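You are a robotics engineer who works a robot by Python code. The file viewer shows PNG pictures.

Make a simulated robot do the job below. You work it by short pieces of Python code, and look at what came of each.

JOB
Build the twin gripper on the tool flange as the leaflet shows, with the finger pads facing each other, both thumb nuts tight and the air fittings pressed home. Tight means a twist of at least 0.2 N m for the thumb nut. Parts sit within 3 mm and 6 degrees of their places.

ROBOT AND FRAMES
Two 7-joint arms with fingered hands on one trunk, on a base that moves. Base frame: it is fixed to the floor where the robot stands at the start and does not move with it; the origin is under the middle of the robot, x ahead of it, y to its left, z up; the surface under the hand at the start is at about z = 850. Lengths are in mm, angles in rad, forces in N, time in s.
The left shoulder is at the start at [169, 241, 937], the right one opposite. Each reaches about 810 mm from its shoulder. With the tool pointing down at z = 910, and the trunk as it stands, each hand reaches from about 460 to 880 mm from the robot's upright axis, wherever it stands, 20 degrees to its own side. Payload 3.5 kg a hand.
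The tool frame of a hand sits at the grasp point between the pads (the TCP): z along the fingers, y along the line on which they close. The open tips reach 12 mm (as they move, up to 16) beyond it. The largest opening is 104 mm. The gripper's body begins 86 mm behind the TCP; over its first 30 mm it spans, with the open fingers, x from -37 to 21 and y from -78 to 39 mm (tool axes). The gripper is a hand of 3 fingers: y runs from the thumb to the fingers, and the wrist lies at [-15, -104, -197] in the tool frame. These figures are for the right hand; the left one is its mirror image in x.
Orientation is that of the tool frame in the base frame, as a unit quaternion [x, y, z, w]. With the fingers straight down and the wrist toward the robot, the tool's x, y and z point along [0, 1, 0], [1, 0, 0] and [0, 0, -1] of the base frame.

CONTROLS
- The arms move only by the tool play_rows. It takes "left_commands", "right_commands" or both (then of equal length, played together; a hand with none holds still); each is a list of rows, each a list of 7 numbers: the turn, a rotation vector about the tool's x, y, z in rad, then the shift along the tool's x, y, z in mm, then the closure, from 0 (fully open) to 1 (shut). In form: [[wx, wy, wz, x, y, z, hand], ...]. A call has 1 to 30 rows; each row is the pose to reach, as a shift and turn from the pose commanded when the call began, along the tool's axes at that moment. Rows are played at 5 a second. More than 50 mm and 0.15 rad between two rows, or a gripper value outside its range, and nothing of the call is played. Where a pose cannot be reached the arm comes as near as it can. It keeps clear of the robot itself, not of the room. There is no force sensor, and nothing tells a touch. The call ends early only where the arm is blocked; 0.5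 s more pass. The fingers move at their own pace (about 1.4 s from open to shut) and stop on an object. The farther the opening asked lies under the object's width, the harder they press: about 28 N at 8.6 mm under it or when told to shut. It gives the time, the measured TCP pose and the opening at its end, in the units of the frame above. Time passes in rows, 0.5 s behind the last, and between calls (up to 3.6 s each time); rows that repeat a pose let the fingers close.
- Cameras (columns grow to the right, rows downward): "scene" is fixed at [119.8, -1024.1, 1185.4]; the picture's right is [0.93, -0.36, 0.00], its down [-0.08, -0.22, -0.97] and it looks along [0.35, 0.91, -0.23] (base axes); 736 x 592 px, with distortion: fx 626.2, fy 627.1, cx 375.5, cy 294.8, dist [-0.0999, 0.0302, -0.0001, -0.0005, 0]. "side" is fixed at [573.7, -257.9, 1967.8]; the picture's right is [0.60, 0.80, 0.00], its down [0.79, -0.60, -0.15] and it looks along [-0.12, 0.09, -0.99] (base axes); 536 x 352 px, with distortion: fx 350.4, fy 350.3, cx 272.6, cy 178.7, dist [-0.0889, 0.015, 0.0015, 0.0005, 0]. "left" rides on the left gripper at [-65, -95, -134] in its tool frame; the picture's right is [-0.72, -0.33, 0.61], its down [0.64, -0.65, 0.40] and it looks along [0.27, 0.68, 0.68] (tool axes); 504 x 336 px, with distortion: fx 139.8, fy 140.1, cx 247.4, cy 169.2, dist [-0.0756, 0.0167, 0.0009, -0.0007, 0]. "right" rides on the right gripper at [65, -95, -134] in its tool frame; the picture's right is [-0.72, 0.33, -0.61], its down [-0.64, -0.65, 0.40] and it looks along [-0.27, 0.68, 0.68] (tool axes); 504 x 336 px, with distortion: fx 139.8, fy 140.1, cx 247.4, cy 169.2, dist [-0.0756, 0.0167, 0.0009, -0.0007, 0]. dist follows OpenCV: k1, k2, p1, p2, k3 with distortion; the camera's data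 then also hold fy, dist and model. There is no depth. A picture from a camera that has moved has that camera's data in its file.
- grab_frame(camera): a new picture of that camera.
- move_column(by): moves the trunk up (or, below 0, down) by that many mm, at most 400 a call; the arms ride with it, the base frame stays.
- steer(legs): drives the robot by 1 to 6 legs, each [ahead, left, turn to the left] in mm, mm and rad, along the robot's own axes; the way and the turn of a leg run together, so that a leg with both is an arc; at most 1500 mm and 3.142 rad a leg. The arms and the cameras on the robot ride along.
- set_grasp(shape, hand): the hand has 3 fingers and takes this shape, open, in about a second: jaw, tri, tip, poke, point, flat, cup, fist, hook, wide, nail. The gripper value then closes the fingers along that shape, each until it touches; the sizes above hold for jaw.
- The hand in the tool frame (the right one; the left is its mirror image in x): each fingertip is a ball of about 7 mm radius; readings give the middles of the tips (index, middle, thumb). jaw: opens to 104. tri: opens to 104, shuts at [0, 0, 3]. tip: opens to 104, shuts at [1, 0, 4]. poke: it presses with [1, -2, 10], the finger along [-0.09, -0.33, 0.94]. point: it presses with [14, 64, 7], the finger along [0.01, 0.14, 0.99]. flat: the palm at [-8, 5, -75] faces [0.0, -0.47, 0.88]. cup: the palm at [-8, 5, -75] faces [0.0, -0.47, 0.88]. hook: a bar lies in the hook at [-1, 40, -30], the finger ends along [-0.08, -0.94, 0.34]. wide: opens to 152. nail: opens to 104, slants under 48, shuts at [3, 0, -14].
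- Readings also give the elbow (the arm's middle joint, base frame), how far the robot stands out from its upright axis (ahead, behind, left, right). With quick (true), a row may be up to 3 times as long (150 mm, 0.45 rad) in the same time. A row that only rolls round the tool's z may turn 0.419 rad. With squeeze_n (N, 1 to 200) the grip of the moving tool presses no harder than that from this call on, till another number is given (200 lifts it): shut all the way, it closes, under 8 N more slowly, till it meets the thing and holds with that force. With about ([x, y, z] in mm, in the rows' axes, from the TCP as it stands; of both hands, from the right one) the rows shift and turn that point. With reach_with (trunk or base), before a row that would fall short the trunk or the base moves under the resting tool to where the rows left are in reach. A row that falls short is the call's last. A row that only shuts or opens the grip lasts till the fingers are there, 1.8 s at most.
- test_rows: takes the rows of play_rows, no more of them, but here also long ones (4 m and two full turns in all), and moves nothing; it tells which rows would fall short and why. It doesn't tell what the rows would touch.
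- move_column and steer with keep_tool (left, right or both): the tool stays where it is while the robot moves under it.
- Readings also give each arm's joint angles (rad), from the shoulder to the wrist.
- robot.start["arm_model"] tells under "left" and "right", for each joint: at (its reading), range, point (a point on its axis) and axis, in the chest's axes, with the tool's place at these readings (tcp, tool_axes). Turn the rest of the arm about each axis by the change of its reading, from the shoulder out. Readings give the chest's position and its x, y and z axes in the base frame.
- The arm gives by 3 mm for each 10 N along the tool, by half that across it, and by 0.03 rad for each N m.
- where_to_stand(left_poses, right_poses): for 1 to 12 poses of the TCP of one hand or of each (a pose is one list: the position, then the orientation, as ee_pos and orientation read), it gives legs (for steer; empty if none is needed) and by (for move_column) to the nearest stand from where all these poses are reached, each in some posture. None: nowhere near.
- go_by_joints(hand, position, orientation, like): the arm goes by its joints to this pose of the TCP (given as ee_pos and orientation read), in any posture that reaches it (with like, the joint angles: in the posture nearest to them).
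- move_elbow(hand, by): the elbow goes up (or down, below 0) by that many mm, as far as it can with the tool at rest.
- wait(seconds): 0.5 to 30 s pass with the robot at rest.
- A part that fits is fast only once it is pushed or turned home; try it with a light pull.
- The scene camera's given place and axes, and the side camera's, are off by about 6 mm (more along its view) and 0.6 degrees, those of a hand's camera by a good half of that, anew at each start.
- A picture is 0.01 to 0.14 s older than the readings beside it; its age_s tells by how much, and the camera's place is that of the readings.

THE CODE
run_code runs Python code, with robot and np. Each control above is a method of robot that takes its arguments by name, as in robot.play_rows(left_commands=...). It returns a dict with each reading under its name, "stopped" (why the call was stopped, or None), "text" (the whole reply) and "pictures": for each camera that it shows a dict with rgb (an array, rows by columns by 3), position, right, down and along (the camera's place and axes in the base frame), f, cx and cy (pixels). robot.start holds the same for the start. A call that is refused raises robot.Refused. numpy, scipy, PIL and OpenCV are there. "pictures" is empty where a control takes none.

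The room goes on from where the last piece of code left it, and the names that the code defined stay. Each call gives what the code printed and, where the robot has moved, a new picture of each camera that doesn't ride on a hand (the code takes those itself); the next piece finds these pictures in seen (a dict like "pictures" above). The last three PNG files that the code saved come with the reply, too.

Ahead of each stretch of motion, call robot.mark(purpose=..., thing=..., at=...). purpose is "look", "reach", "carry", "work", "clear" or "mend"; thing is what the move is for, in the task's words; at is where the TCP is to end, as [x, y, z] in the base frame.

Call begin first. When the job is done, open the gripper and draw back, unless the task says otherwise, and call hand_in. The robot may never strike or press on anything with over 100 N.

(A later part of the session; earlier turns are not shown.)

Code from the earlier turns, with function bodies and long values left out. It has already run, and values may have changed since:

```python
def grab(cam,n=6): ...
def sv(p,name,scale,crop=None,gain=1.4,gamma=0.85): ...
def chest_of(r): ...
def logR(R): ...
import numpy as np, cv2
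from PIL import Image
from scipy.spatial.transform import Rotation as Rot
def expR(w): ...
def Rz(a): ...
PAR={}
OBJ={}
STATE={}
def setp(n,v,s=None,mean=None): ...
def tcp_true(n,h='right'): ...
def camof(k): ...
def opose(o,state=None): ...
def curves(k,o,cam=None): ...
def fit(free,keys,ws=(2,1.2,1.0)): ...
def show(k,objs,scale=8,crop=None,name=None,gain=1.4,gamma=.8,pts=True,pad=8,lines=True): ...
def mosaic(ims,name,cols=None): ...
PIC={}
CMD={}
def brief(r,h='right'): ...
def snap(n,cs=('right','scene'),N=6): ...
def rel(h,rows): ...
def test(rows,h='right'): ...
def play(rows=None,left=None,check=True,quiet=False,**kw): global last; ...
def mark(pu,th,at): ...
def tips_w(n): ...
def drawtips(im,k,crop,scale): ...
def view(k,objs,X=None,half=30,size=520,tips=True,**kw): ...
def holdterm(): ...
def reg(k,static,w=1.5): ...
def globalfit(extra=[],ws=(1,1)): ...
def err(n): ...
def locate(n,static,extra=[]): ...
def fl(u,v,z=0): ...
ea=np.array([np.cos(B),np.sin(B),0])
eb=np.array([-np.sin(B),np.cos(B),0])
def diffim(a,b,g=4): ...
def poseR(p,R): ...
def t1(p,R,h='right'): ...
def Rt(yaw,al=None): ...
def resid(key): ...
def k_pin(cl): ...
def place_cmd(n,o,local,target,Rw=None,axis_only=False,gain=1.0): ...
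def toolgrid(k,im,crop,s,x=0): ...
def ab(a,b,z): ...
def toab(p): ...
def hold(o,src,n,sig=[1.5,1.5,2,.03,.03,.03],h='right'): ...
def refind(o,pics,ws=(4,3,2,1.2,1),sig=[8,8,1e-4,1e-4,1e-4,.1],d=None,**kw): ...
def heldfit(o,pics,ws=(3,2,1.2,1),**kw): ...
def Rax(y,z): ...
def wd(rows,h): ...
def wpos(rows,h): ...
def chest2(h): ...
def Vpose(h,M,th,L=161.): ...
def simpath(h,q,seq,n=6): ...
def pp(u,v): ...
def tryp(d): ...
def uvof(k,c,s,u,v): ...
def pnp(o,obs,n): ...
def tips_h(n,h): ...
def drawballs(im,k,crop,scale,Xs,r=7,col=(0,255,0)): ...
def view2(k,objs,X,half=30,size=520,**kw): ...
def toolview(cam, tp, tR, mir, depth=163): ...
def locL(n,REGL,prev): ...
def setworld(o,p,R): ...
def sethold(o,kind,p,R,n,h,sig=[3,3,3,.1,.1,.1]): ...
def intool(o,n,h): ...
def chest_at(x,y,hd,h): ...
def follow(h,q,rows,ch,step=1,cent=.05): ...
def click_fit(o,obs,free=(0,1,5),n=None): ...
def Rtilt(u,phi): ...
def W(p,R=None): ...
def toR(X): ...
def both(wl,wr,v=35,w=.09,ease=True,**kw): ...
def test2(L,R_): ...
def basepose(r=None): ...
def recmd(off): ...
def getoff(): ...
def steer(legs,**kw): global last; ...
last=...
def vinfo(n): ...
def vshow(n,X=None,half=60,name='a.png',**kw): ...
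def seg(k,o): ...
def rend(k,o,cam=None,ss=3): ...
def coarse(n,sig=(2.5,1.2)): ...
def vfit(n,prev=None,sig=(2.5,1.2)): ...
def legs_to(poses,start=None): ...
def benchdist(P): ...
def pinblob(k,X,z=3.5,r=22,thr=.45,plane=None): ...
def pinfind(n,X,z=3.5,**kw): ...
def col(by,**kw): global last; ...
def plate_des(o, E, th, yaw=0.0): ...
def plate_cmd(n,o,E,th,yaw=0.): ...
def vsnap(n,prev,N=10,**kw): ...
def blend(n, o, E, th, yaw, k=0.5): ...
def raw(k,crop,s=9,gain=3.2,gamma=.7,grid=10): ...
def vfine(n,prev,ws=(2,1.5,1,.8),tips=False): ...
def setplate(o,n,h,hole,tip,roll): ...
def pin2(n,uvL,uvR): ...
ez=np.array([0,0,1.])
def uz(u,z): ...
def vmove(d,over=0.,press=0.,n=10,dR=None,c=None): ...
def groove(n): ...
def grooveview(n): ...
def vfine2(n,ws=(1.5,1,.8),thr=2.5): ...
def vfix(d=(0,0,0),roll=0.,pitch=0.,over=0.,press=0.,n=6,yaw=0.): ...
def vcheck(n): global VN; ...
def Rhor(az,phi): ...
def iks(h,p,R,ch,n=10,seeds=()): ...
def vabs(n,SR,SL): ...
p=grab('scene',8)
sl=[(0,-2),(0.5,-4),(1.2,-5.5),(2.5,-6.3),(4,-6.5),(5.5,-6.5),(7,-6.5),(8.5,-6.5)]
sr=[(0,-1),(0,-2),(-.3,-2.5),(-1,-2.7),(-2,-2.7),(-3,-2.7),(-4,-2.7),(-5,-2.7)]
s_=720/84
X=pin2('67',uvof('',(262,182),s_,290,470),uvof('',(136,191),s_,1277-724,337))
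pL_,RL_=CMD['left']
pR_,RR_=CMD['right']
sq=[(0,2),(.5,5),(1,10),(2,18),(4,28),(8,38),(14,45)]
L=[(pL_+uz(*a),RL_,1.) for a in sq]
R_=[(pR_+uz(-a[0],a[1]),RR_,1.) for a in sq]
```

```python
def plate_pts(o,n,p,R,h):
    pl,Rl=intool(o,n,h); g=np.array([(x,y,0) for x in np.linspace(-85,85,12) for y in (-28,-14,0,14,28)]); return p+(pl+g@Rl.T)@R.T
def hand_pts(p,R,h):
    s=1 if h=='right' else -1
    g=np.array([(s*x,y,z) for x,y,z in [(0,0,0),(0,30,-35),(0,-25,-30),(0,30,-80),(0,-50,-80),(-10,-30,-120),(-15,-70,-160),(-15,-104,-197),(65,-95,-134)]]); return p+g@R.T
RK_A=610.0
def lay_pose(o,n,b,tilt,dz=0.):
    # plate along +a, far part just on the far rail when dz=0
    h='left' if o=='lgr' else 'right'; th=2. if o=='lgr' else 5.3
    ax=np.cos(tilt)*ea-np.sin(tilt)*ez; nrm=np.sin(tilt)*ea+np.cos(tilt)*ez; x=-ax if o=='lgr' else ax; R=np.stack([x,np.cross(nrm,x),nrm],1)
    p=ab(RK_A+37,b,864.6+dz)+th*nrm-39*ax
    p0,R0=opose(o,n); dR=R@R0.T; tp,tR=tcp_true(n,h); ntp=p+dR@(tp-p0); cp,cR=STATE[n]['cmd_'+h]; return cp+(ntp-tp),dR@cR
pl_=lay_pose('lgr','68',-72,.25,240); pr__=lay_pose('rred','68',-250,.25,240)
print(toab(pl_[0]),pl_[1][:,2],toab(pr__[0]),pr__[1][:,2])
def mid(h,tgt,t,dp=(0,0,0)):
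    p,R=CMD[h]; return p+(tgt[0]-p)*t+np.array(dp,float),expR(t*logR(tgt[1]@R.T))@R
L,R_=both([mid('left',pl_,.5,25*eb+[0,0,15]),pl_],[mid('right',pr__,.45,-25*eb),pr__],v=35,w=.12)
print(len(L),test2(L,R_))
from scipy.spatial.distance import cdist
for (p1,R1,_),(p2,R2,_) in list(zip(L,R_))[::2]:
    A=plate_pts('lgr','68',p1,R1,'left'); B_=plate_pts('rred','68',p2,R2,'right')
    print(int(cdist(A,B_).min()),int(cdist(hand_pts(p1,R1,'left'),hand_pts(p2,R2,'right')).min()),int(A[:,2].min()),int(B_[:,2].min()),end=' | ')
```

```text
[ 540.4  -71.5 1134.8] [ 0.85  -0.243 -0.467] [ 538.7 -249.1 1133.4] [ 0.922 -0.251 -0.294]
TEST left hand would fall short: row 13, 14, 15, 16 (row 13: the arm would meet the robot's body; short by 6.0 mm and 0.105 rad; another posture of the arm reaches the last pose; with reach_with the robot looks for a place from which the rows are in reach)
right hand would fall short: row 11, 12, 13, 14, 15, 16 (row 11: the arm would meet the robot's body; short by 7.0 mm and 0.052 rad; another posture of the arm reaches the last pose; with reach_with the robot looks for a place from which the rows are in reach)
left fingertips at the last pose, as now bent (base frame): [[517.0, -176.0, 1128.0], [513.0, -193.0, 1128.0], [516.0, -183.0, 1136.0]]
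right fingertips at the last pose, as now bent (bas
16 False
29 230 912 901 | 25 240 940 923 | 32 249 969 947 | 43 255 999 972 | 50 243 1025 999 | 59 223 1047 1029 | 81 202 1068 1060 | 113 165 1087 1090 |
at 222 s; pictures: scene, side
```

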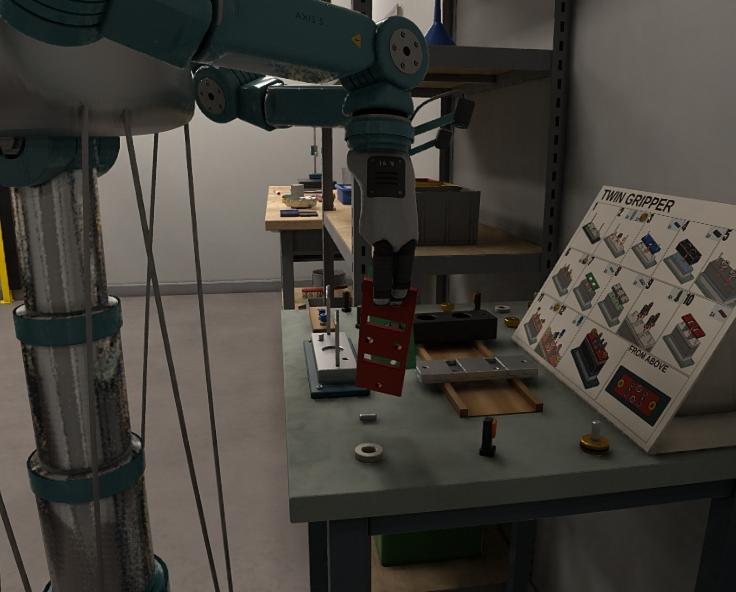

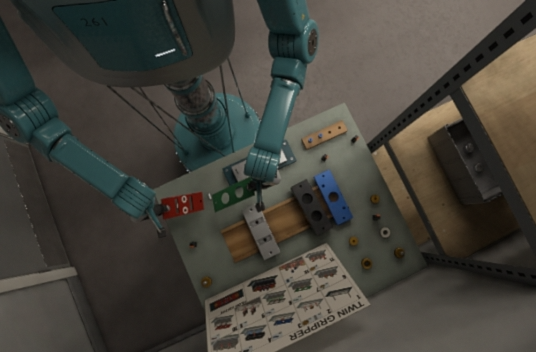

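```python
def P7(p,R): return [float(v) for v in np.r_[p,Rot.from_matrix(R).as_quat()]]
pl0=lay_pose('lgr','68',-72,.25,0); pr0=lay_pose('rred','68',-250,.25,0)
def wts(**kw):
    r=robot.where_to_stand(**kw); return {k:v for k,v in r.items() if k in('legs','by')} or r['text'][:300]
print(wts(left_poses=[P7(*pl0)])); print(wts(right_poses=[P7(*pr0)])); print(wts(left_poses=[P7(*pl0)],right_poses=[P7(*pr0)]))
qL=np.array(last['left_joint angles']); qR=np.array(last['right_joint angles'])
for st_ in [(33,-201,-.52,400),(33,-201,-.2,400),(33,-201,0,400),(0,-150,0,350),(-18,-98,0,300)]:
    ch=chest_at(*st_); Zs=Rz(st_[2])
    for h,(p,R),q in (('left',pl0,qL),('right',pr0,qR)):
        o=iks(h,p,R,ch,6,seeds=[q])
        print(st_,h,'wrist',((p+R@[15 if h=='left' else -15,-104,-197]-[st_[0],st_[1],0])@Zs).round(),[(x[0],x[1].tolist(),((x[2]-[st_[0],st_[1],0])@Zs).round().tolist()) for x in o[:1]])
```

```text
{'legs': [], 'by': -100.0}
{'legs': [], 'by': -300.0}
{'legs': [], 'by': -300.0}
(33, -201, -0.52, 400) left wrist [ 286.  228. 1080.] [(np.float64(0.42), [0.75, 0.95, -1.48, 2.09, 0.25, -1.16, -1.35], [187.0, 469.0, 1182.0])]
(33, -201, -0.52, 400) right wrist [ 298.   74. 1047.] [(np.float64(0.35), [0.83, -0.05, -1.61, 1.35, 0.06, -1.35, -1.88], [260.0, -196.0, 1111.0])]
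(33, -201, -0.2, 400) left wrist [ 343.  126. 1080.] [(np.float64(0.67), [0.79, 0.57, -1.39, 1.85, 0.36, -1.19, -1.74], [237.0, 380.0, 1133.0])]
(33, -201, -0.2, 400) right wrist [ 306.  -24. 1047.] [(np.float64(0.5), [0.57, 0.23, -1.27, 1.65, -0.16, -1.51, -1.92], [203.0, -282.0, 1074.0])]
(33, -201, 0, 400) left wrist [ 361.   56. 1080.] [(np.float64(0.75), [0.96, 0.35, -1.55, 1.66, 0.47, -1.11, -1.81], [284.0, 317.0, 1144.0])]
(33, -201, 0, 400) right wrist [ 296.  -84. 1047.] [(np.float64(0.43), [0.45, 0.39, -1.15, 1.81, -0.2, -1.58, -1.84], [168.0, -332.0, 1072.0])]
(0, -150, 0, 350) left wrist [ 394.    5. 1080.] [(np.float64(0.6), [1.12, 0.19, -1.57, 1.55, 0.63, -1.17, -1.81], [321.0, 271.0, 1127.0])]
(0, -150, 0, 350) right wrist [ 329. -135. 1047.] [(np.float64(0.44), [0.99, 0.64, -1.62, 1.96, 0.24, -1.57, -1.5], [264.0, -397.0, 1122.0])]
(-18, -98, 0, 300) left wrist [ 412.  -47. 1080.] [(np.float64(0.43), [1.28, 0.03, -1.59, 1.43, 0.78, -1.2, -1.78], [344.0, 222.0, 1118.0])]
(-18, -98, 0, 300) right wrist [ 347. -187. 1047.] [(np.float64(0.43), [1.24, 0.82, -1.75, 2.08, 0.4, -1.49, -1.5], [269.0, -441.0, 1136.0])]
at 222 s; pictures: scene, side
```

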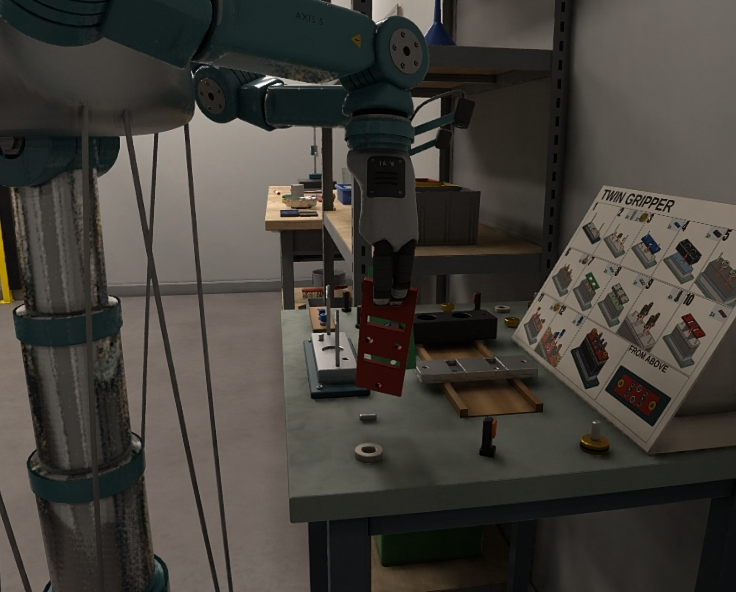

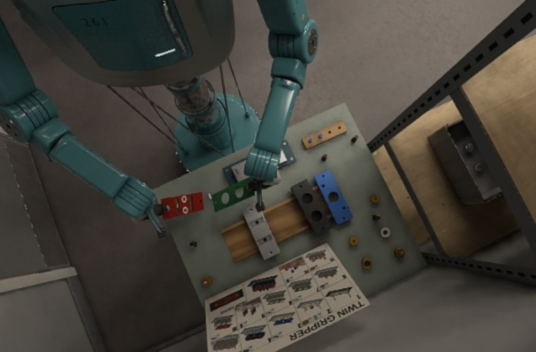

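```python
ST=(0,-185,-0.12); Zs=Rz(ST[2]); bs=np.array([ST[0],ST[1],0])
def toS(pR): return Zs.T@(pR[0]-bs),Zs.T@pR[1]
def azpose(az,th):
    d=np.array([np.cos(az),np.sin(az),0]); return Rax(-np.cos(th)*d-np.sin(th)*ez,np.sin(th)*d-np.cos(th)*ez)
b,Z=basepose()
def rollpath(h,start,end,midp,n=28):
    (p0,R0),(p1,R1)=start,end; s=1 if h=='right' else -1
    az0=np.arctan2(R0[1,2],R0[0,2]); az1=np.arctan2(R1[1,2],R1[0,2])+s*2*np.pi; th0=np.arccos(-R0[2,2]); th1=np.arccos(-R1[2,2])
    e0=logR(R0@azpose(az0,th0).T); e1=logR(R1@azpose(az1,th1).T); out=[]
    for t in np.linspace(0,1,n+1)[1:]:
        k=np.clip((t-.62)/.38,0,1); k=k*k*(3-2*k); j=np.clip(t/.3,0,1)
        th=(th0+(0.49-th0)*j)*(1-k)+th1*k; R=expR(e0*(1-j)+e1*k)@azpose(az0+(az1-az0)*t,th)
        out.append(((p0+(np.array(midp)-p0)*j)*(1-k)+p1*k,R))
    return out
LIFT=175
sL=(Z.T@(CMD['left'][0]-b)+[0,20,120],Z.T@CMD['left'][1]); sR=(Z.T@(CMD['right'][0]-b)+[0,-40,120],Z.T@CMD['right'][1])
eL=toS(lay_pose('lgr','68',-72,.25,LIFT+25)); eR=toS(lay_pose('rred','68',-250,.25,LIFT+25)); print(sL[0],sR[0],eL[0],eR[0])
PL=rollpath('left',sL,eL,(420,170,1120)); PR=rollpath('right',sR,eR,(410,-120,1120))
fin=lambda e:(e[0]-[0,0,45],e[1])
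L,R_=both([W(*x) for x in [sL]+PL+[fin(eL)]],[W(*x) for x in [sR]+PR+[fin(eR)]],v=35,w=.14)
print(len(L),test2(L,R_))
for (p1,R1,_),(p2,R2,_) in list(zip(L,R_))[::3]:
    A=np.r_[plate_pts('lgr','68',p1,R1,'left'),hand_pts(p1,R1,'left')]; B_=np.r_[plate_pts('rred','68',p2,R2,'right'),hand_pts(p2,R2,'right')]
    print(int(cdist(A,B_).min()),int(A[:,2].min()),int(B_[:,2].min()),end=' | ')
```

```text
[ 378.76   191.596 1129.627] [ 409.277 -103.298 1156.362] [ 509.155   61.575 1094.801] [ 490.705 -115.067 1093.407]
TEST left hand would fall short: row 20, 21, 22, 23, 24, 25, 26, 27, 28, 29, 30 (row 20: the arm would meet the robot's body; short by 1.0 mm and 1.902 rad; another posture of the arm reaches the last pose; with reach_with the robot looks for a place from which the rows are in reach)
right hand would fall short: row 21, 22, 23, 24, 25, 26, 27, 28, 29, 30 (row 21: the arm would meet the robot's body; short by 3.0 mm and 1.815 rad; another posture of the arm reaches the last pose; with reach_with the robot looks for a place from which the rows are in reach)
left fingertips at the last pose, as now bent (base frame): [[510.0, -394.0, 1045.0], [500.0, -409.0, 1045.0], [507.0, -401.0, 1053.0]]
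right f
42 False
41 923 911 | 90 1025 1004 | 89 1018 1008 | 114 1009 998 | 160 1001 989 | 163 996 983 | 190 996 983 | 196 996 983 | 170 996 983 | 152 996 990 | 127 1001 1007 | 85 1014 1031 | 81 1033 1052 | 120 1051 1056 |
at 222 s; pictures: scene, side
```

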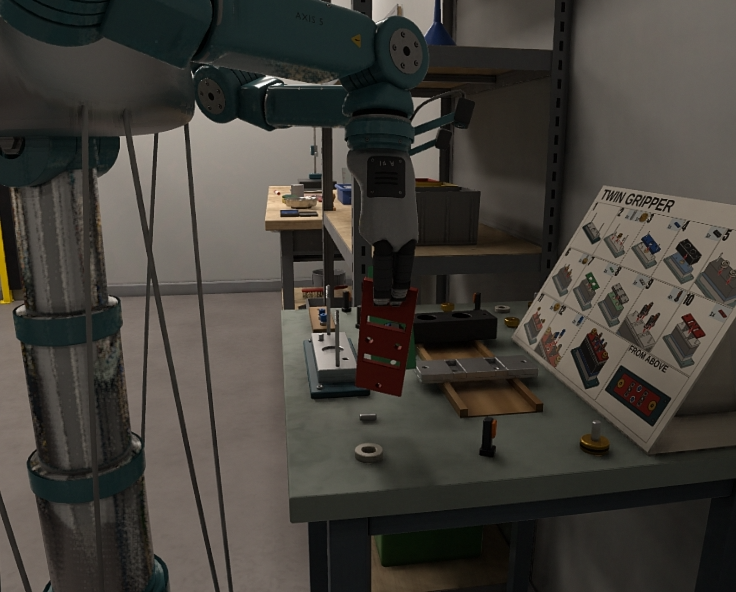

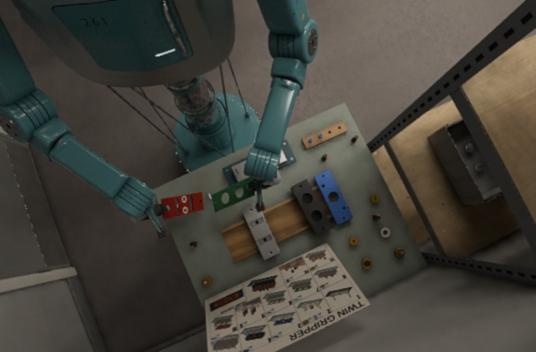

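```python
_rel0=rel
def rel(h,rows):
    out=[list(r) for r in _rel0(h,rows)]; prev=np.zeros(3)
    for r in out:
        w=np.array(r[:3]); a=np.linalg.norm(w)
        if a>1e-6:
            w=min((w*(1+2*np.pi*k/a) for k in (-1,0,1)),key=lambda x:np.linalg.norm(x-prev)); r[:3]=[float(x) for x in w]
        prev=w
    return out
print(test2(L,R_))
print(test(L,'left'),test(R_,'right'))
for h,rows_,q in (('left',L,qL),('right',R_,qR)):
    for q,e,m,el in follow(h,q,rows_,chest_of(last),4): print(h,q.round(2),round(e,1),toR(el).round())
```

```text
True
True True
left [ 0.2   0.29 -0.45  1.54  0.37 -1.6   2.17] 0.0 [ 101.  315. 1267.]
left [ 0.34  0.48 -0.53  1.82  0.62 -1.85  2.23] 0.0 [ 134.  369. 1299.]
left [ 0.61  0.59 -0.89  1.69  0.78 -1.67  1.84] 0.0 [ 185.  391. 1344.]
left [ 0.8   0.6  -1.15  1.6   0.84 -1.51  1.39] 0.0 [ 217.  390. 1374.]
left [ 0.91  0.59 -1.29  1.55  0.91 -1.35  0.89] 0.0 [ 234.  387. 1392.]
left [ 0.97  0.58 -1.37  1.51  1.03 -1.26  0.33] 0.0 [ 244.  383. 1403.]
left [ 1.01  0.56 -1.42  1.48  1.15 -1.23 -0.24] 0.0 [ 251.  377. 1409.]
left [ 1.05  0.48 -1.48  1.42  1.22 -1.27 -0.78] 0.0 [ 265.  355. 1412.]
left [ 1.08  0.29 -1.57  1.29  1.08 -1.29 -1.17] 0.0 [ 282.  299. 1409.]
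left [ 1.04  0.24 -1.63  1.32  0.79 -1.16 -1.47] 0.0 [ 277.  284. 1394.]
left [ 0.95  0.31 -1.66  1.31  0.63 -0.86 -1.82] 0.0 [ 258.  304. 1373.]
right [ 0.62  0.16 -1.02  1.28  0.46 -1.67  2.26] 0.0 [ 206. -263. 1311.]
right [ 0.79  0.38 -1.09  1.64  0.73 -1.86  2.32] 0.0 [ 236. -327. 1355.]
right [ 0.93  0.48 -1.31  1.63  0.85 -1.61  1.89] 0.0 [ 249. -353. 1387.]
right [ 1.    0.51 -1.43  1.59  0.91 -1.4   1.37] 0.0 [ 255. -361. 1402.]
right [ 1.04  0.5  -1.49  1.54  0.99 -1.27  0.84] 0.0 [ 261. -359. 1409.]
right [ 1.06  0.48 -1.51  1.5   1.08 -1.22  0.28] 0.0 [ 266. -353. 1412.]
right [ 1.07  0.45 -1.52  1.47  1.17 -1.21 -0.27] 0.0 [ 270. -345. 1413.]
right [ 1.11  0.3  -1.6   1.33  1.17 -1.33 -0.71] 0.0 [ 286. -301. 1417.]
right [ 1.11  0.12 -1.73  1.2   0.95 -1.43 -0.99] 0.0 [ 289. -249. 1409.]
right [ 1.03  0.12 -1.8   1.26  0.57 -1.43 -1.24] 0.0 [ 275. -248. 1386.]
right [ 0.9   0.25 -1.77  1.33  0.27 -1.23 -1.52] 0.0 [ 250. -287. 1357.]
at 222 s; pictures: scene, side
```

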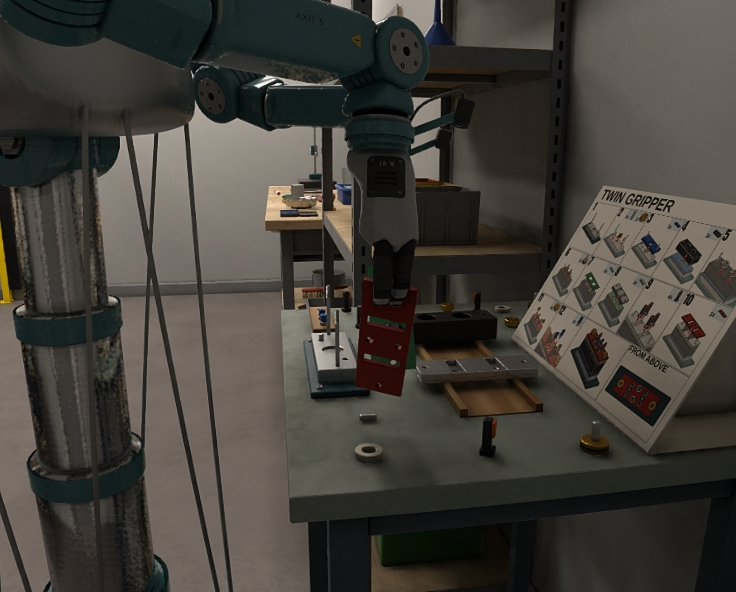

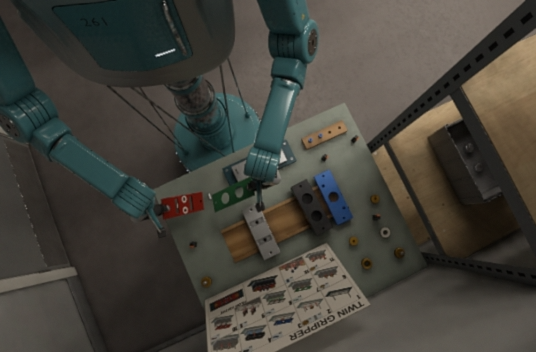

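```python
mark('mend','gasket and red cover (back onto the rack)',lay_pose('rred','68',-250,.25,0)[0])
L,R_=both([W(*sL)],[W(*sR)],v=30); play(R_,left=L,check=False,quiet=True)
legs,_=legs_to([ST]); steer(legs)
b,Z=basepose()
sL=(Z.T@(CMD['left'][0]-b),Z.T@CMD['left'][1]); sR=(Z.T@(CMD['right'][0]-b),Z.T@CMD['right'][1])
def lay2(o,bb,dz):
    p,R=lay_pose(o,'68',bb,.25,dz); return Z.T@(p-b),Z.T@R
eL=lay2('lgr',-72,LIFT+25); eR=lay2('rred',-250,LIFT+25)
PL=rollpath('left',sL,eL,(420,170,1120)); PR=rollpath('right',sR,eR,(410,-120,1120))
L,R_=both([W(*x) for x in PL],[W(*x) for x in PR],v=35,w=.135); n=len(L); print(n)
if test2(L,R_):
    play(R_[:n//2],left=L[:n//2],check=False,quiet=True); play(R_[n//2:],left=L[n//2:],check=False); brief(last,'left')
```

```text
t=226.5 stop=None pos=[ 394.2 -339.2 1156.8] yaw=-1.539 tilt=[-0.044  0.442] gap=0.6 tips=[[4.9, 6.3, 3.2], [-12.9, 4.4, 2.6], [-2.3, -5.9, 2.0]]
  q=[0.723, 0.33, -0.972, 1.639, 0.653, -1.941, 2.332] elbow=[187.8, -525.2, 1339.8] chest=[0.7, -185.1, 1548.7] base=[-2.1, -181.6, -0.12]
  read-cmd=[ 1.4 -1.4 -1.2] rot=[ 0.001  0.001 -0.   ]
t=226.5 stop=None pos=[ 399.9  -38.5 1127.7] yaw=1.652 tilt=[ 0.02  -0.628] gap=0.0 tips=[[-8.9, 2.4, 3.0], [8.0, 4.4, 3.2], [-0.1, -3.4, 0.5]]
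  q=[0.244, 0.393, -0.375, 1.847, 0.52, -1.904, 2.241] elbow=[154.6, 145.2, 1282.3] chest=[0.7, -185.1, 1548.7] base=[-2.1, -181.6, -0.12]
  read-cmd=[-0.1  1.9 -1.2] rot=[-0.013  0.005 -0.004]
[493.0, 240.0, 415.0, 389.0]
39
t=235.4 stop=None pos=[ 474.1 -359.7 1091.5] yaw=-2.894 tilt=[ 0.922 -0.252] gap=0.0 tips=[[4.5, -11.8, -3.6], [-8.2, 3.9, 3.8], [-16.4, 0.5, -1.5]]
  q=[1.14, 0.22, -2.054, 1.433, 0.476, -1.211, -1.326] elbow=[247.6, -500.2, 1411.4] chest=[0.3, -184.7, 1548.4] base=[-2.1, -181.5, -0.12]
  read-cmd=[ 0.7 -1.7 -1.9] rot=[ 0.002 -0.    -0.002]
  TEXT: left joints allow a turn about the tool's z of: [0.873, -4.014] | right joints allow a turn about the tool's z of: [1.571, -1.396]
t=235.4 stop=None pos=[ 511.1 -184.3 1096.6] yaw=-3.013 tilt=[ 0.846 -0.255] gap=0.0 tips=[[-7.2, 3.0, 3.8], [8.9, 3.0, 3.3], [-1.3, -3.7, 1.4]]
  q=[0.972, 0.363, -1.614, 1.428, 0.656, -0.929, -1.834] elbow=[297.0, 103.3, 1380.6] chest=[0.3, -184.7, 1548.4] base=[-2.1, -181.5, -0.12]
  read-cmd=[-1.8  0.5  1.8] rot=[-0.012  0.005 -0.008]
  TEXT: left joints allow a turn about the tool's z of: [0.873, -4.014] | right joints allow a turn about the tool's z of: [1.571, -1.396]
at 235 s; pictures: scene, side
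```

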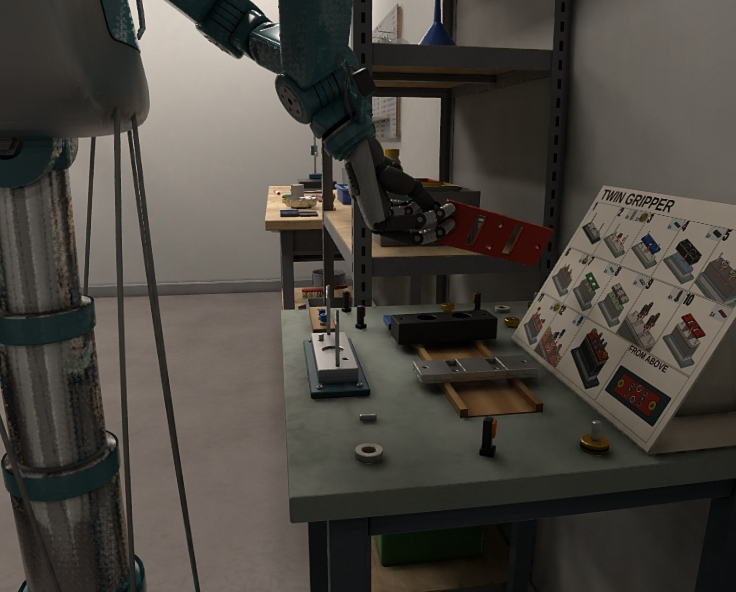

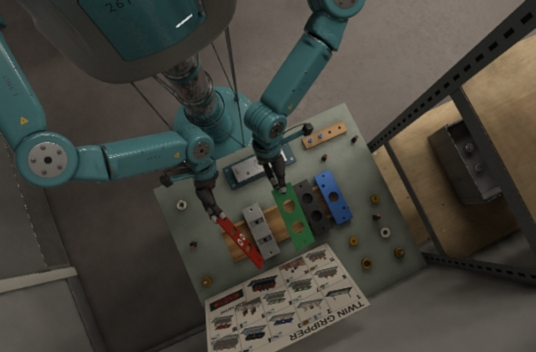

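```python
snap('69',('right','left','scene'),N=4)
for h in CMD: STATE['69']['cmd_'+h]=CMD[h]
tp=tcp_true('69')[0]
mosaic([view2('69R',[],tp+40*ea,half=70,size=700),view2('69S',[],tp+60*ea,half=90,size=700),view2('69L',['lgr'],tcp_true('69','left')[0]+40*ea,half=90,size=700,pts=False)],'a.png',2)
```

```text
state 69 est-cmd [ 0.34 -0.91 -2.13] [ 0.003 -0.001 -0.002]
at 235 s; pictures: a.png
```

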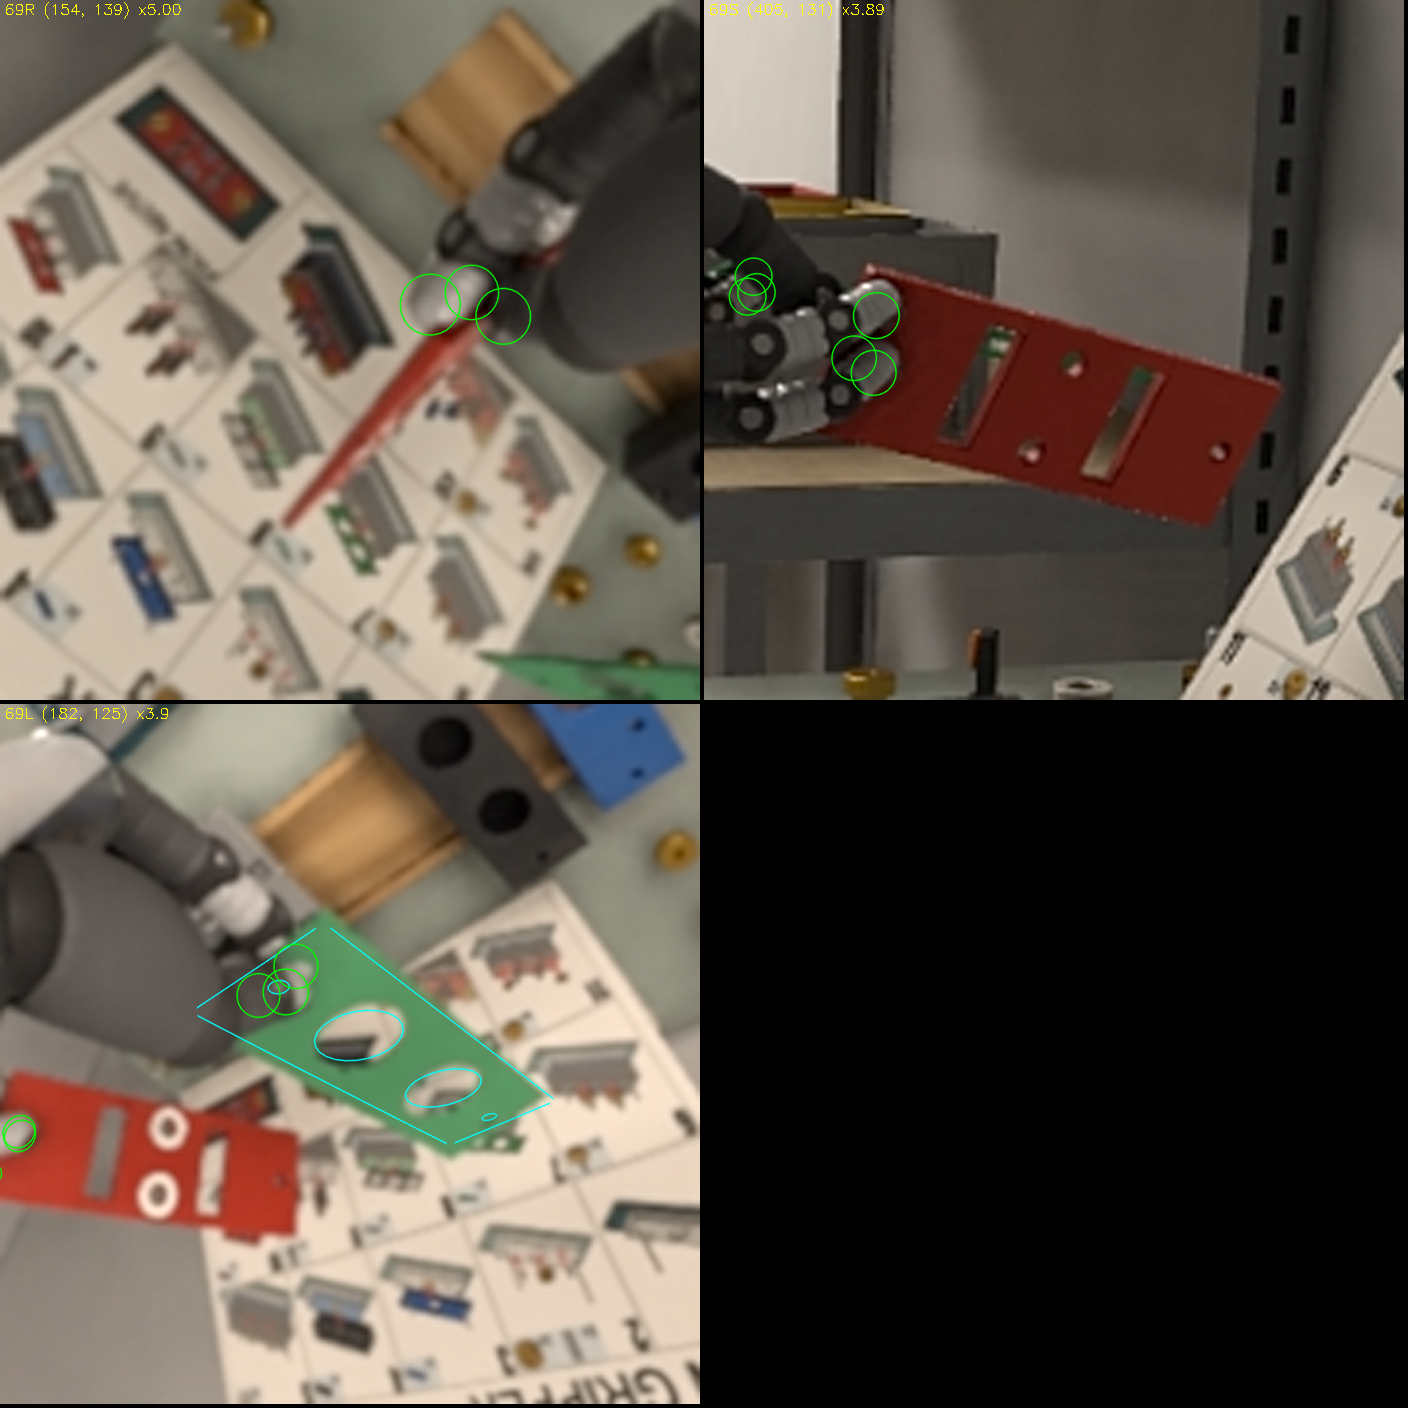

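```python
sS=700/180
tp,tR=tcp_true('69'); nrm=tR@np.array([-.8,-.6,0]); ax=tR[:,2]; R=np.stack([ax,np.cross(nrm,ax),nrm],1); sethold('rred',OBJ['red']['kind'],tp+tR@[-10,3,0]+73*ax,R,'69','right')
obs=[('69S',uvof('',(408,131),sS,1220-704,452),(73,0,-5.3)),('69S',uvof('',(408,131),sS,1074-704,363),(0,-16,-5.3)),('69S',uvof('',(408,131),sS,1032-704,452),(0,16,-5.3)),('69S',uvof('',(408,131),sS,1281-704,386),(85,-28,-5.3)),('69S',uvof('',(408,131),sS,1210-704,527),(85,28,-5.3)),('69S',uvof('',(408,131),sS,866-704,265),(-85,-28,-5.3)),
('69L',uvof('',(182,125),sS,168,1127-704),(0,16,0)),('69L',uvof('',(182,125),sS,158,1194-704),(0,-16,0)),('69L',uvof('',(182,125),sS,281,1181-704),(73,0,0))]
v=pnp('rred',obs,'69'); pl,Rl=intool('rred','69','right'); print('hole',pl-73*Rl[:,0],'axis',Rl[:,0],'normal',Rl[:,2])
setp('o:lgr',PAR['o:lgr'],[2,2,1,.2,.2,.2]); heldfit('lgr',['69L'],ws=(3,2,1.5,1),sel='t\\+y|t-y|t-x|c'); pl,Rl=intool('lgr','69','left'); print('hole',pl+73*Rl[:,0],'axis',Rl[:,0],'normal',Rl[:,2])
eL=lay_pose('lgr','69',-72,.2,140); eR=lay_pose('rred','69',-250,.16,140)
L,R_=both([eL],[eR],v=30,w=.125); print(len(L),toab(eR[0]),toab(hand_pts(*eR,'right')[-1]),test2(L,R_))
mosaic([view2('69S',['rred'],tp+60*ea,half=90,size=600,pts=False),view2('69L',['lgr','rred'],tcp_true('69','left')[0]+40*ea,half=90,size=600,pts=False)],'a.png',2)
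```

```text
[ 35.212  -6.949 -72.002   0.425   1.196   5.974] [-0.5  0.3 -1.3  0.2 -0.6  0.1 -0.4  0.1  0.   1.4  0.2  0.9  0.3  2.   0.6  2.   0.4  1.5]
hole [-13.978  -1.909   2.341] axis [-0.291 -0.069  0.954] normal [-0.9   -0.32  -0.297]
lgr [  1.858 -17.906 -71.252   1.345   0.012  -4.701] [0.19  0.26  0.66  0.003 0.009 0.006]
hole [-1.523 -1.538  0.111] axis [ 0.005  0.224 -0.975] normal [-0.008 -0.974 -0.224]
13 [ 528.4 -251.9 1018.5] [ 392.  -358.8 1052.6] True
at 235 s; pictures: scene, side, a.png
```

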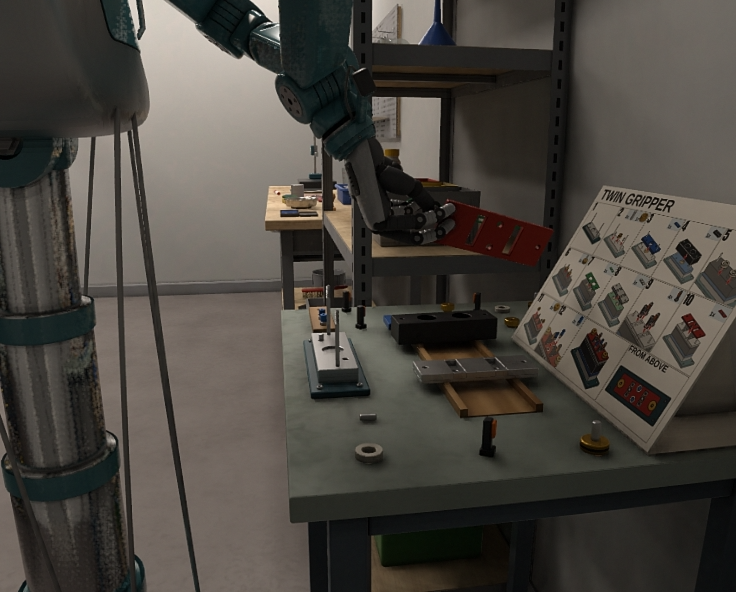

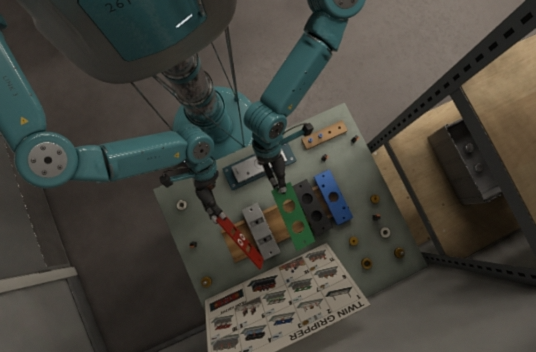

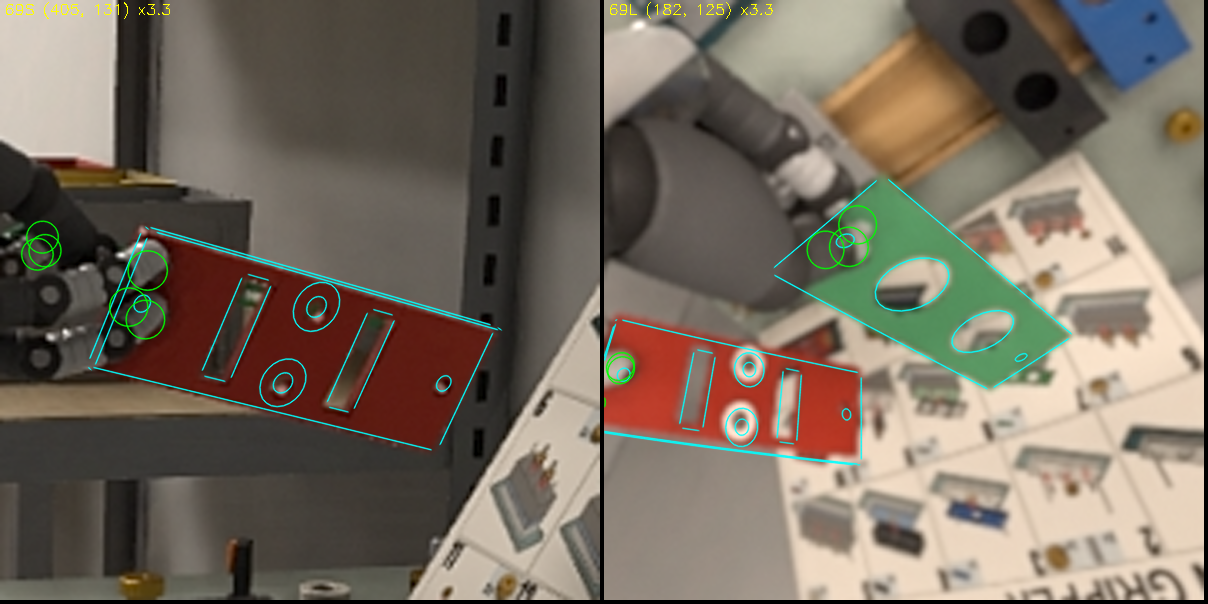

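```python
play(R_,left=L,check=False); 
col(-115)
snap('70',('right','left','scene'),N=4)
for h in CMD: STATE['70']['cmd_'+h]=CMD[h]
tp=tcp_true('70')[0]
mosaic([view2('70R',['rred','grey'],tp+40*ea,half=80,size=700,pts=False),view2('70S',['rred','lgr'],tp+60*ea,half=100,size=700,pts=False),view2('70L',['lgr','rred','black','grey'],tcp_true('70','left')[0]+40*ea,half=100,size=700,pts=False)],'a.png',2)
```

```text
t=238.6 stop=None pos=[ 465.2 -360.5 1017.2] yaw=1.488 tilt=[ 0.869 -0.218] gap=0.0 tips=[[4.5, -11.8, -3.6], [-7.7, 3.0, 4.0], [-15.8, 2.2, -1.8]]
  q=[0.445, 0.48, -1.22, 1.279, -0.442, -0.225, -0.323] elbow=[104.4, -554.1, 1297.8] chest=[0.7, -184.6, 1548.4] base=[-2.1, -181.5, -0.12]
  read-cmd=[ 2.5 -2.  -1.3] rot=[-0.004 -0.     0.004]
  TEXT: left joints allow a turn about the tool's z of: [1.047, -2.269] | right joints allow a turn about the tool's z of: [0.873, -2.269]
dz -113.70000000000005 [-527.0, 227.0]
t=240.6 stop=None pos=[ 463.3 -359.7  903.2] yaw=1.487 tilt=[ 0.87  -0.218] gap=0.0 tips=[[4.5, -11.8, -3.6], [-7.7, 3.0, 4.0], [-15.8, 2.2, -1.8]]
  q=[0.407, 0.475, -1.148, 1.3, -0.347, -0.22, -0.476] elbow=[97.2, -555.3, 1178.9] chest=[4.9, -184.8, 1434.7] base=[-2.1, -181.5, -0.12]
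  read-cmd=[ 2.5 -2.  -1.3] rot=[-0.004 -0.     0.004]
t=240.6 stop=None pos=[ 510.1 -186.   911.6] yaw=2.902 tilt=[ 0.891 -0.194] gap=0.0 tips=[[-7.2, 3.0, 3.8], [7.5, 3.1, 1.9], [-1.3, -3.7, 1.4]]
  q=[0.805, 0.185, -1.578, 1.136, 0.36, -0.941, -1.859] elbow=[269.8, 54.3, 1221.4] chest=[4.9, -184.8, 1434.7] base=[-2.1, -181.5, -0.12]
  read-cmd=[-2.3  0.5  0.9] rot=[-0.011  0.004 -0.007]
[523.0, 240.0, 332.0, 431.0]
state 70 est-cmd [ 2.36 -2.26 -0.95] [-0.004 -0.     0.005]
at 241 s; pictures: scene, side, a.png
```

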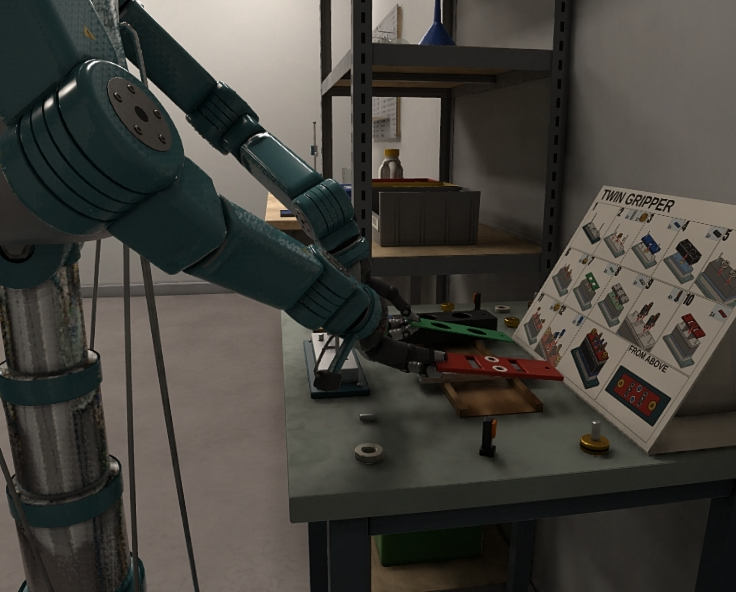

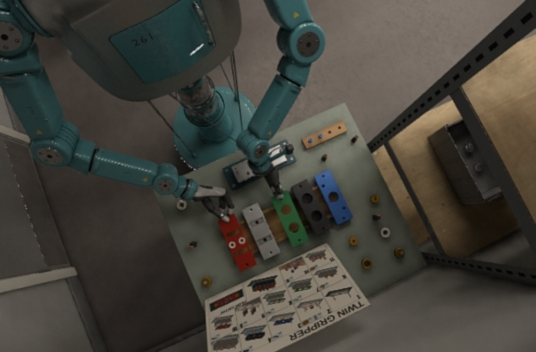

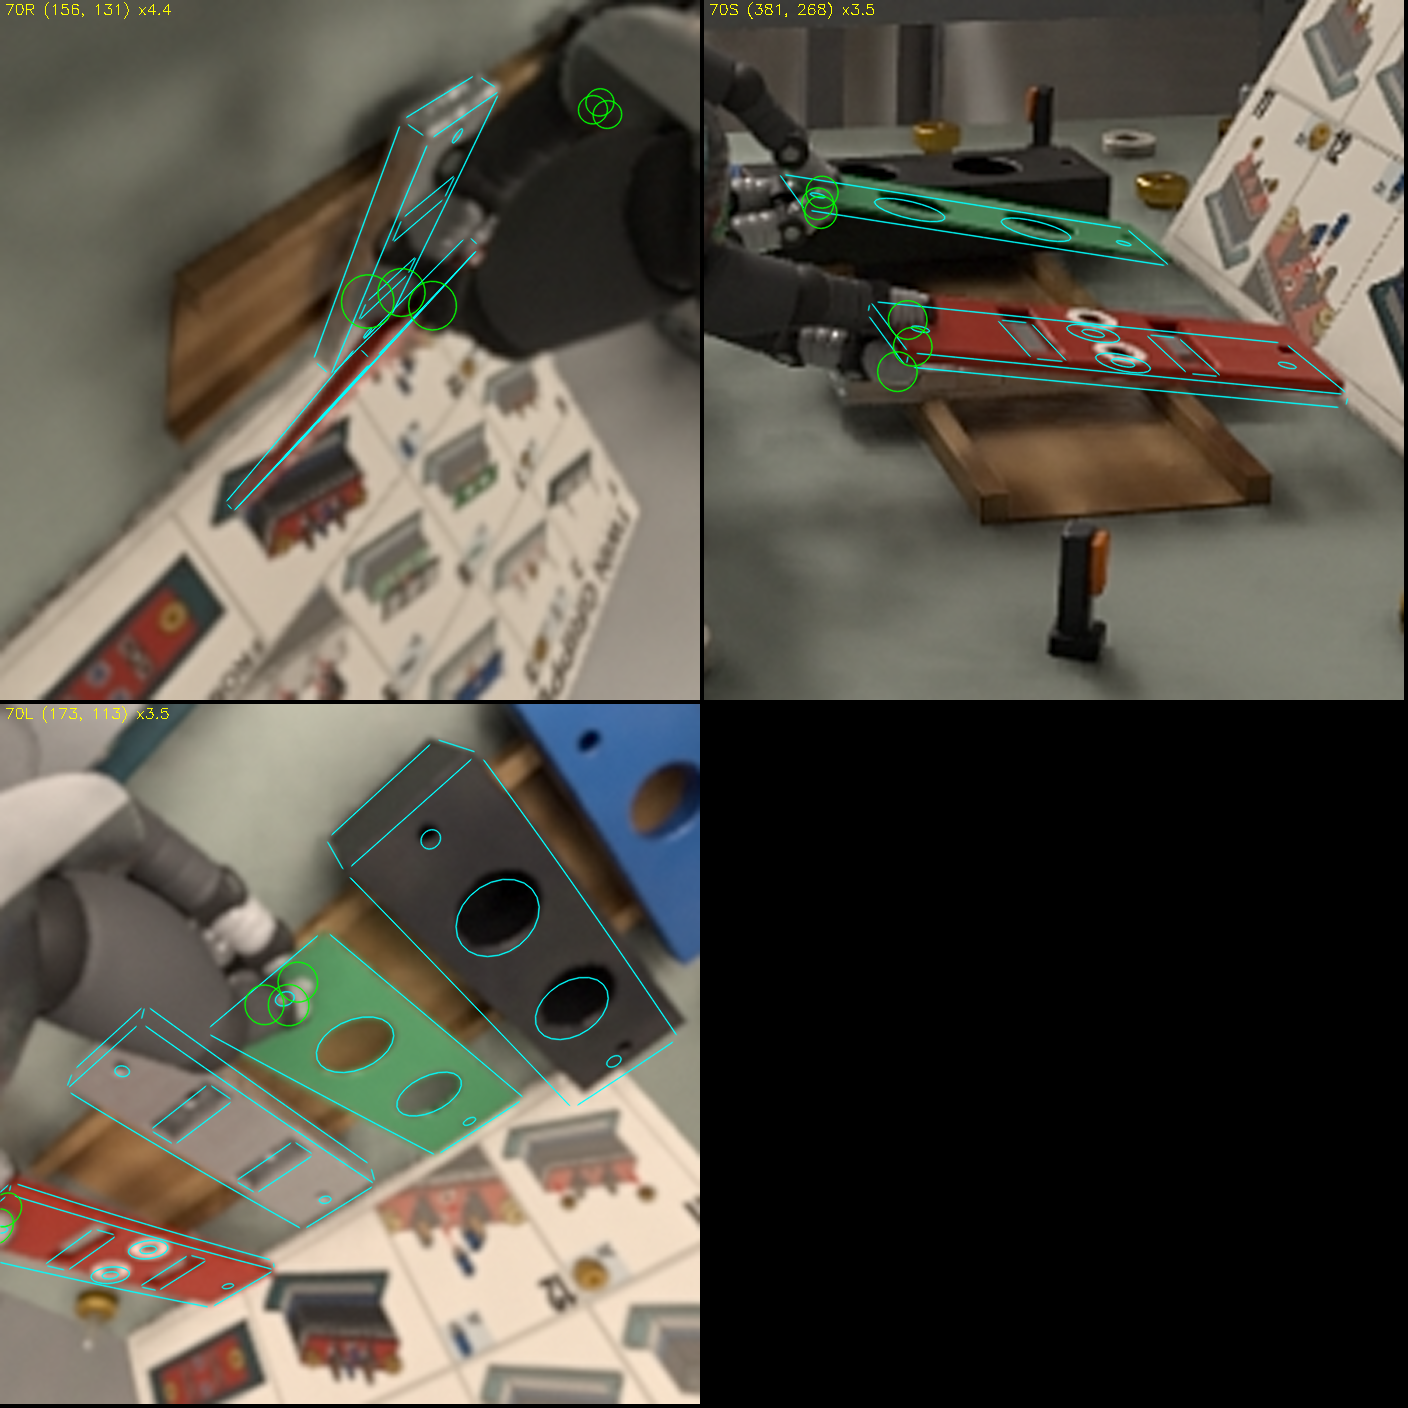

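```python
setp('n:70:left',np.zeros(6),[3,3,3,.005,.005,.005]); setp('n:70:right',np.zeros(6),[3,3,3,.005,.005,.005])
reg('70L',{'grey':{'sel':'t\\+y|t\\+x|t-y|h'},'blue':{'sel':'h|d|c|t-y'}},w=2); fit(['n:70:left'],[('70L','grey'),('70L','blue')],ws=(2,1.5,1)); print(PAR['n:70:left'])
heldfit('lgr',['70L','70S'],ws=(2,1.5,1),sel='t\\+y|t-y|t-x|c')
sS=3.5
obs=[('70S',uvof('',(381,268),sS,1287-704,348),(73,0,0)),('70S',uvof('',(381,268),sS,1090-704,318),(0,16,0)),('70S',uvof('',(381,268),sS,1121-704,351),(0,-16,0)),('70S',uvof('',(381,268),sS,1343-704,381),(85,-28,0)),('70S',uvof('',(381,268),sS,1292-704,325),(85,28,0)),
('70L',uvof('',(173,113),sS,149,1247-704),(0,16,0)),('70L',uvof('',(173,113),sS,110,1273-704),(0,-16,0)),('70L',uvof('',(173,113),sS,277,1269-704),(85,28,0))]
v=pnp('rred',obs,'70'); setp('o:rred',v,[3,3,3,.1,.1,.1]); heldfit('rred',['70S','70L'],ws=(1.5,1),sel='t\\+y|t-y|t\\+x|po|h\\+')
for o,sg in (('rred',1),('lgr',-1)):
    p,R=opose(o,'70'); print(o,[toab(p+R@[sg*x,y,0]).round(1).tolist() for x in (-85,85) for y in (-28,28)],toab(p))
mosaic([view2('70S',['rred','lgr'],tp+60*ea,half=100,size=700,pts=False),view2('70L',['lgr','rred','black','grey','blue'],tcp_true('70','left')[0]+40*ea,half=110,size=700,pts=False)],'a.png',2)
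```

```text
[ 0.916  0.747  2.759 -0.003  0.002 -0.003]
lgr [  1.985 -18.539 -70.379   1.351   0.031  -4.693] [0.078 0.046 0.154 0.001 0.003 0.003]
[ 39.529  -4.796 -70.208   0.45    1.167   5.934] [-0.2  0.7  0.3  0.4 -0.7 -0.2  0.9 -0.1 -1.6  0.5  0.6  0.6  0.6 -0.1 -0.   1.5]
rred [ 39.445  -3.321 -70.735   0.474   1.154   5.927] [0.068 0.135 0.163 0.002 0.001 0.003]
rred [[525.2, -272.3, 916.8], [525.9, -216.4, 918.8], [693.6, -273.9, 894.0], [694.4, -217.9, 896.0]] [ 609.8 -245.1  906.4]
lgr [[526.6, -42.8, 919.4], [526.5, -98.8, 920.3], [693.0, -43.7, 884.3], [692.9, -99.6, 885.2]] [609.7 -71.2 902.3]
at 241 s; pictures: a.png
```

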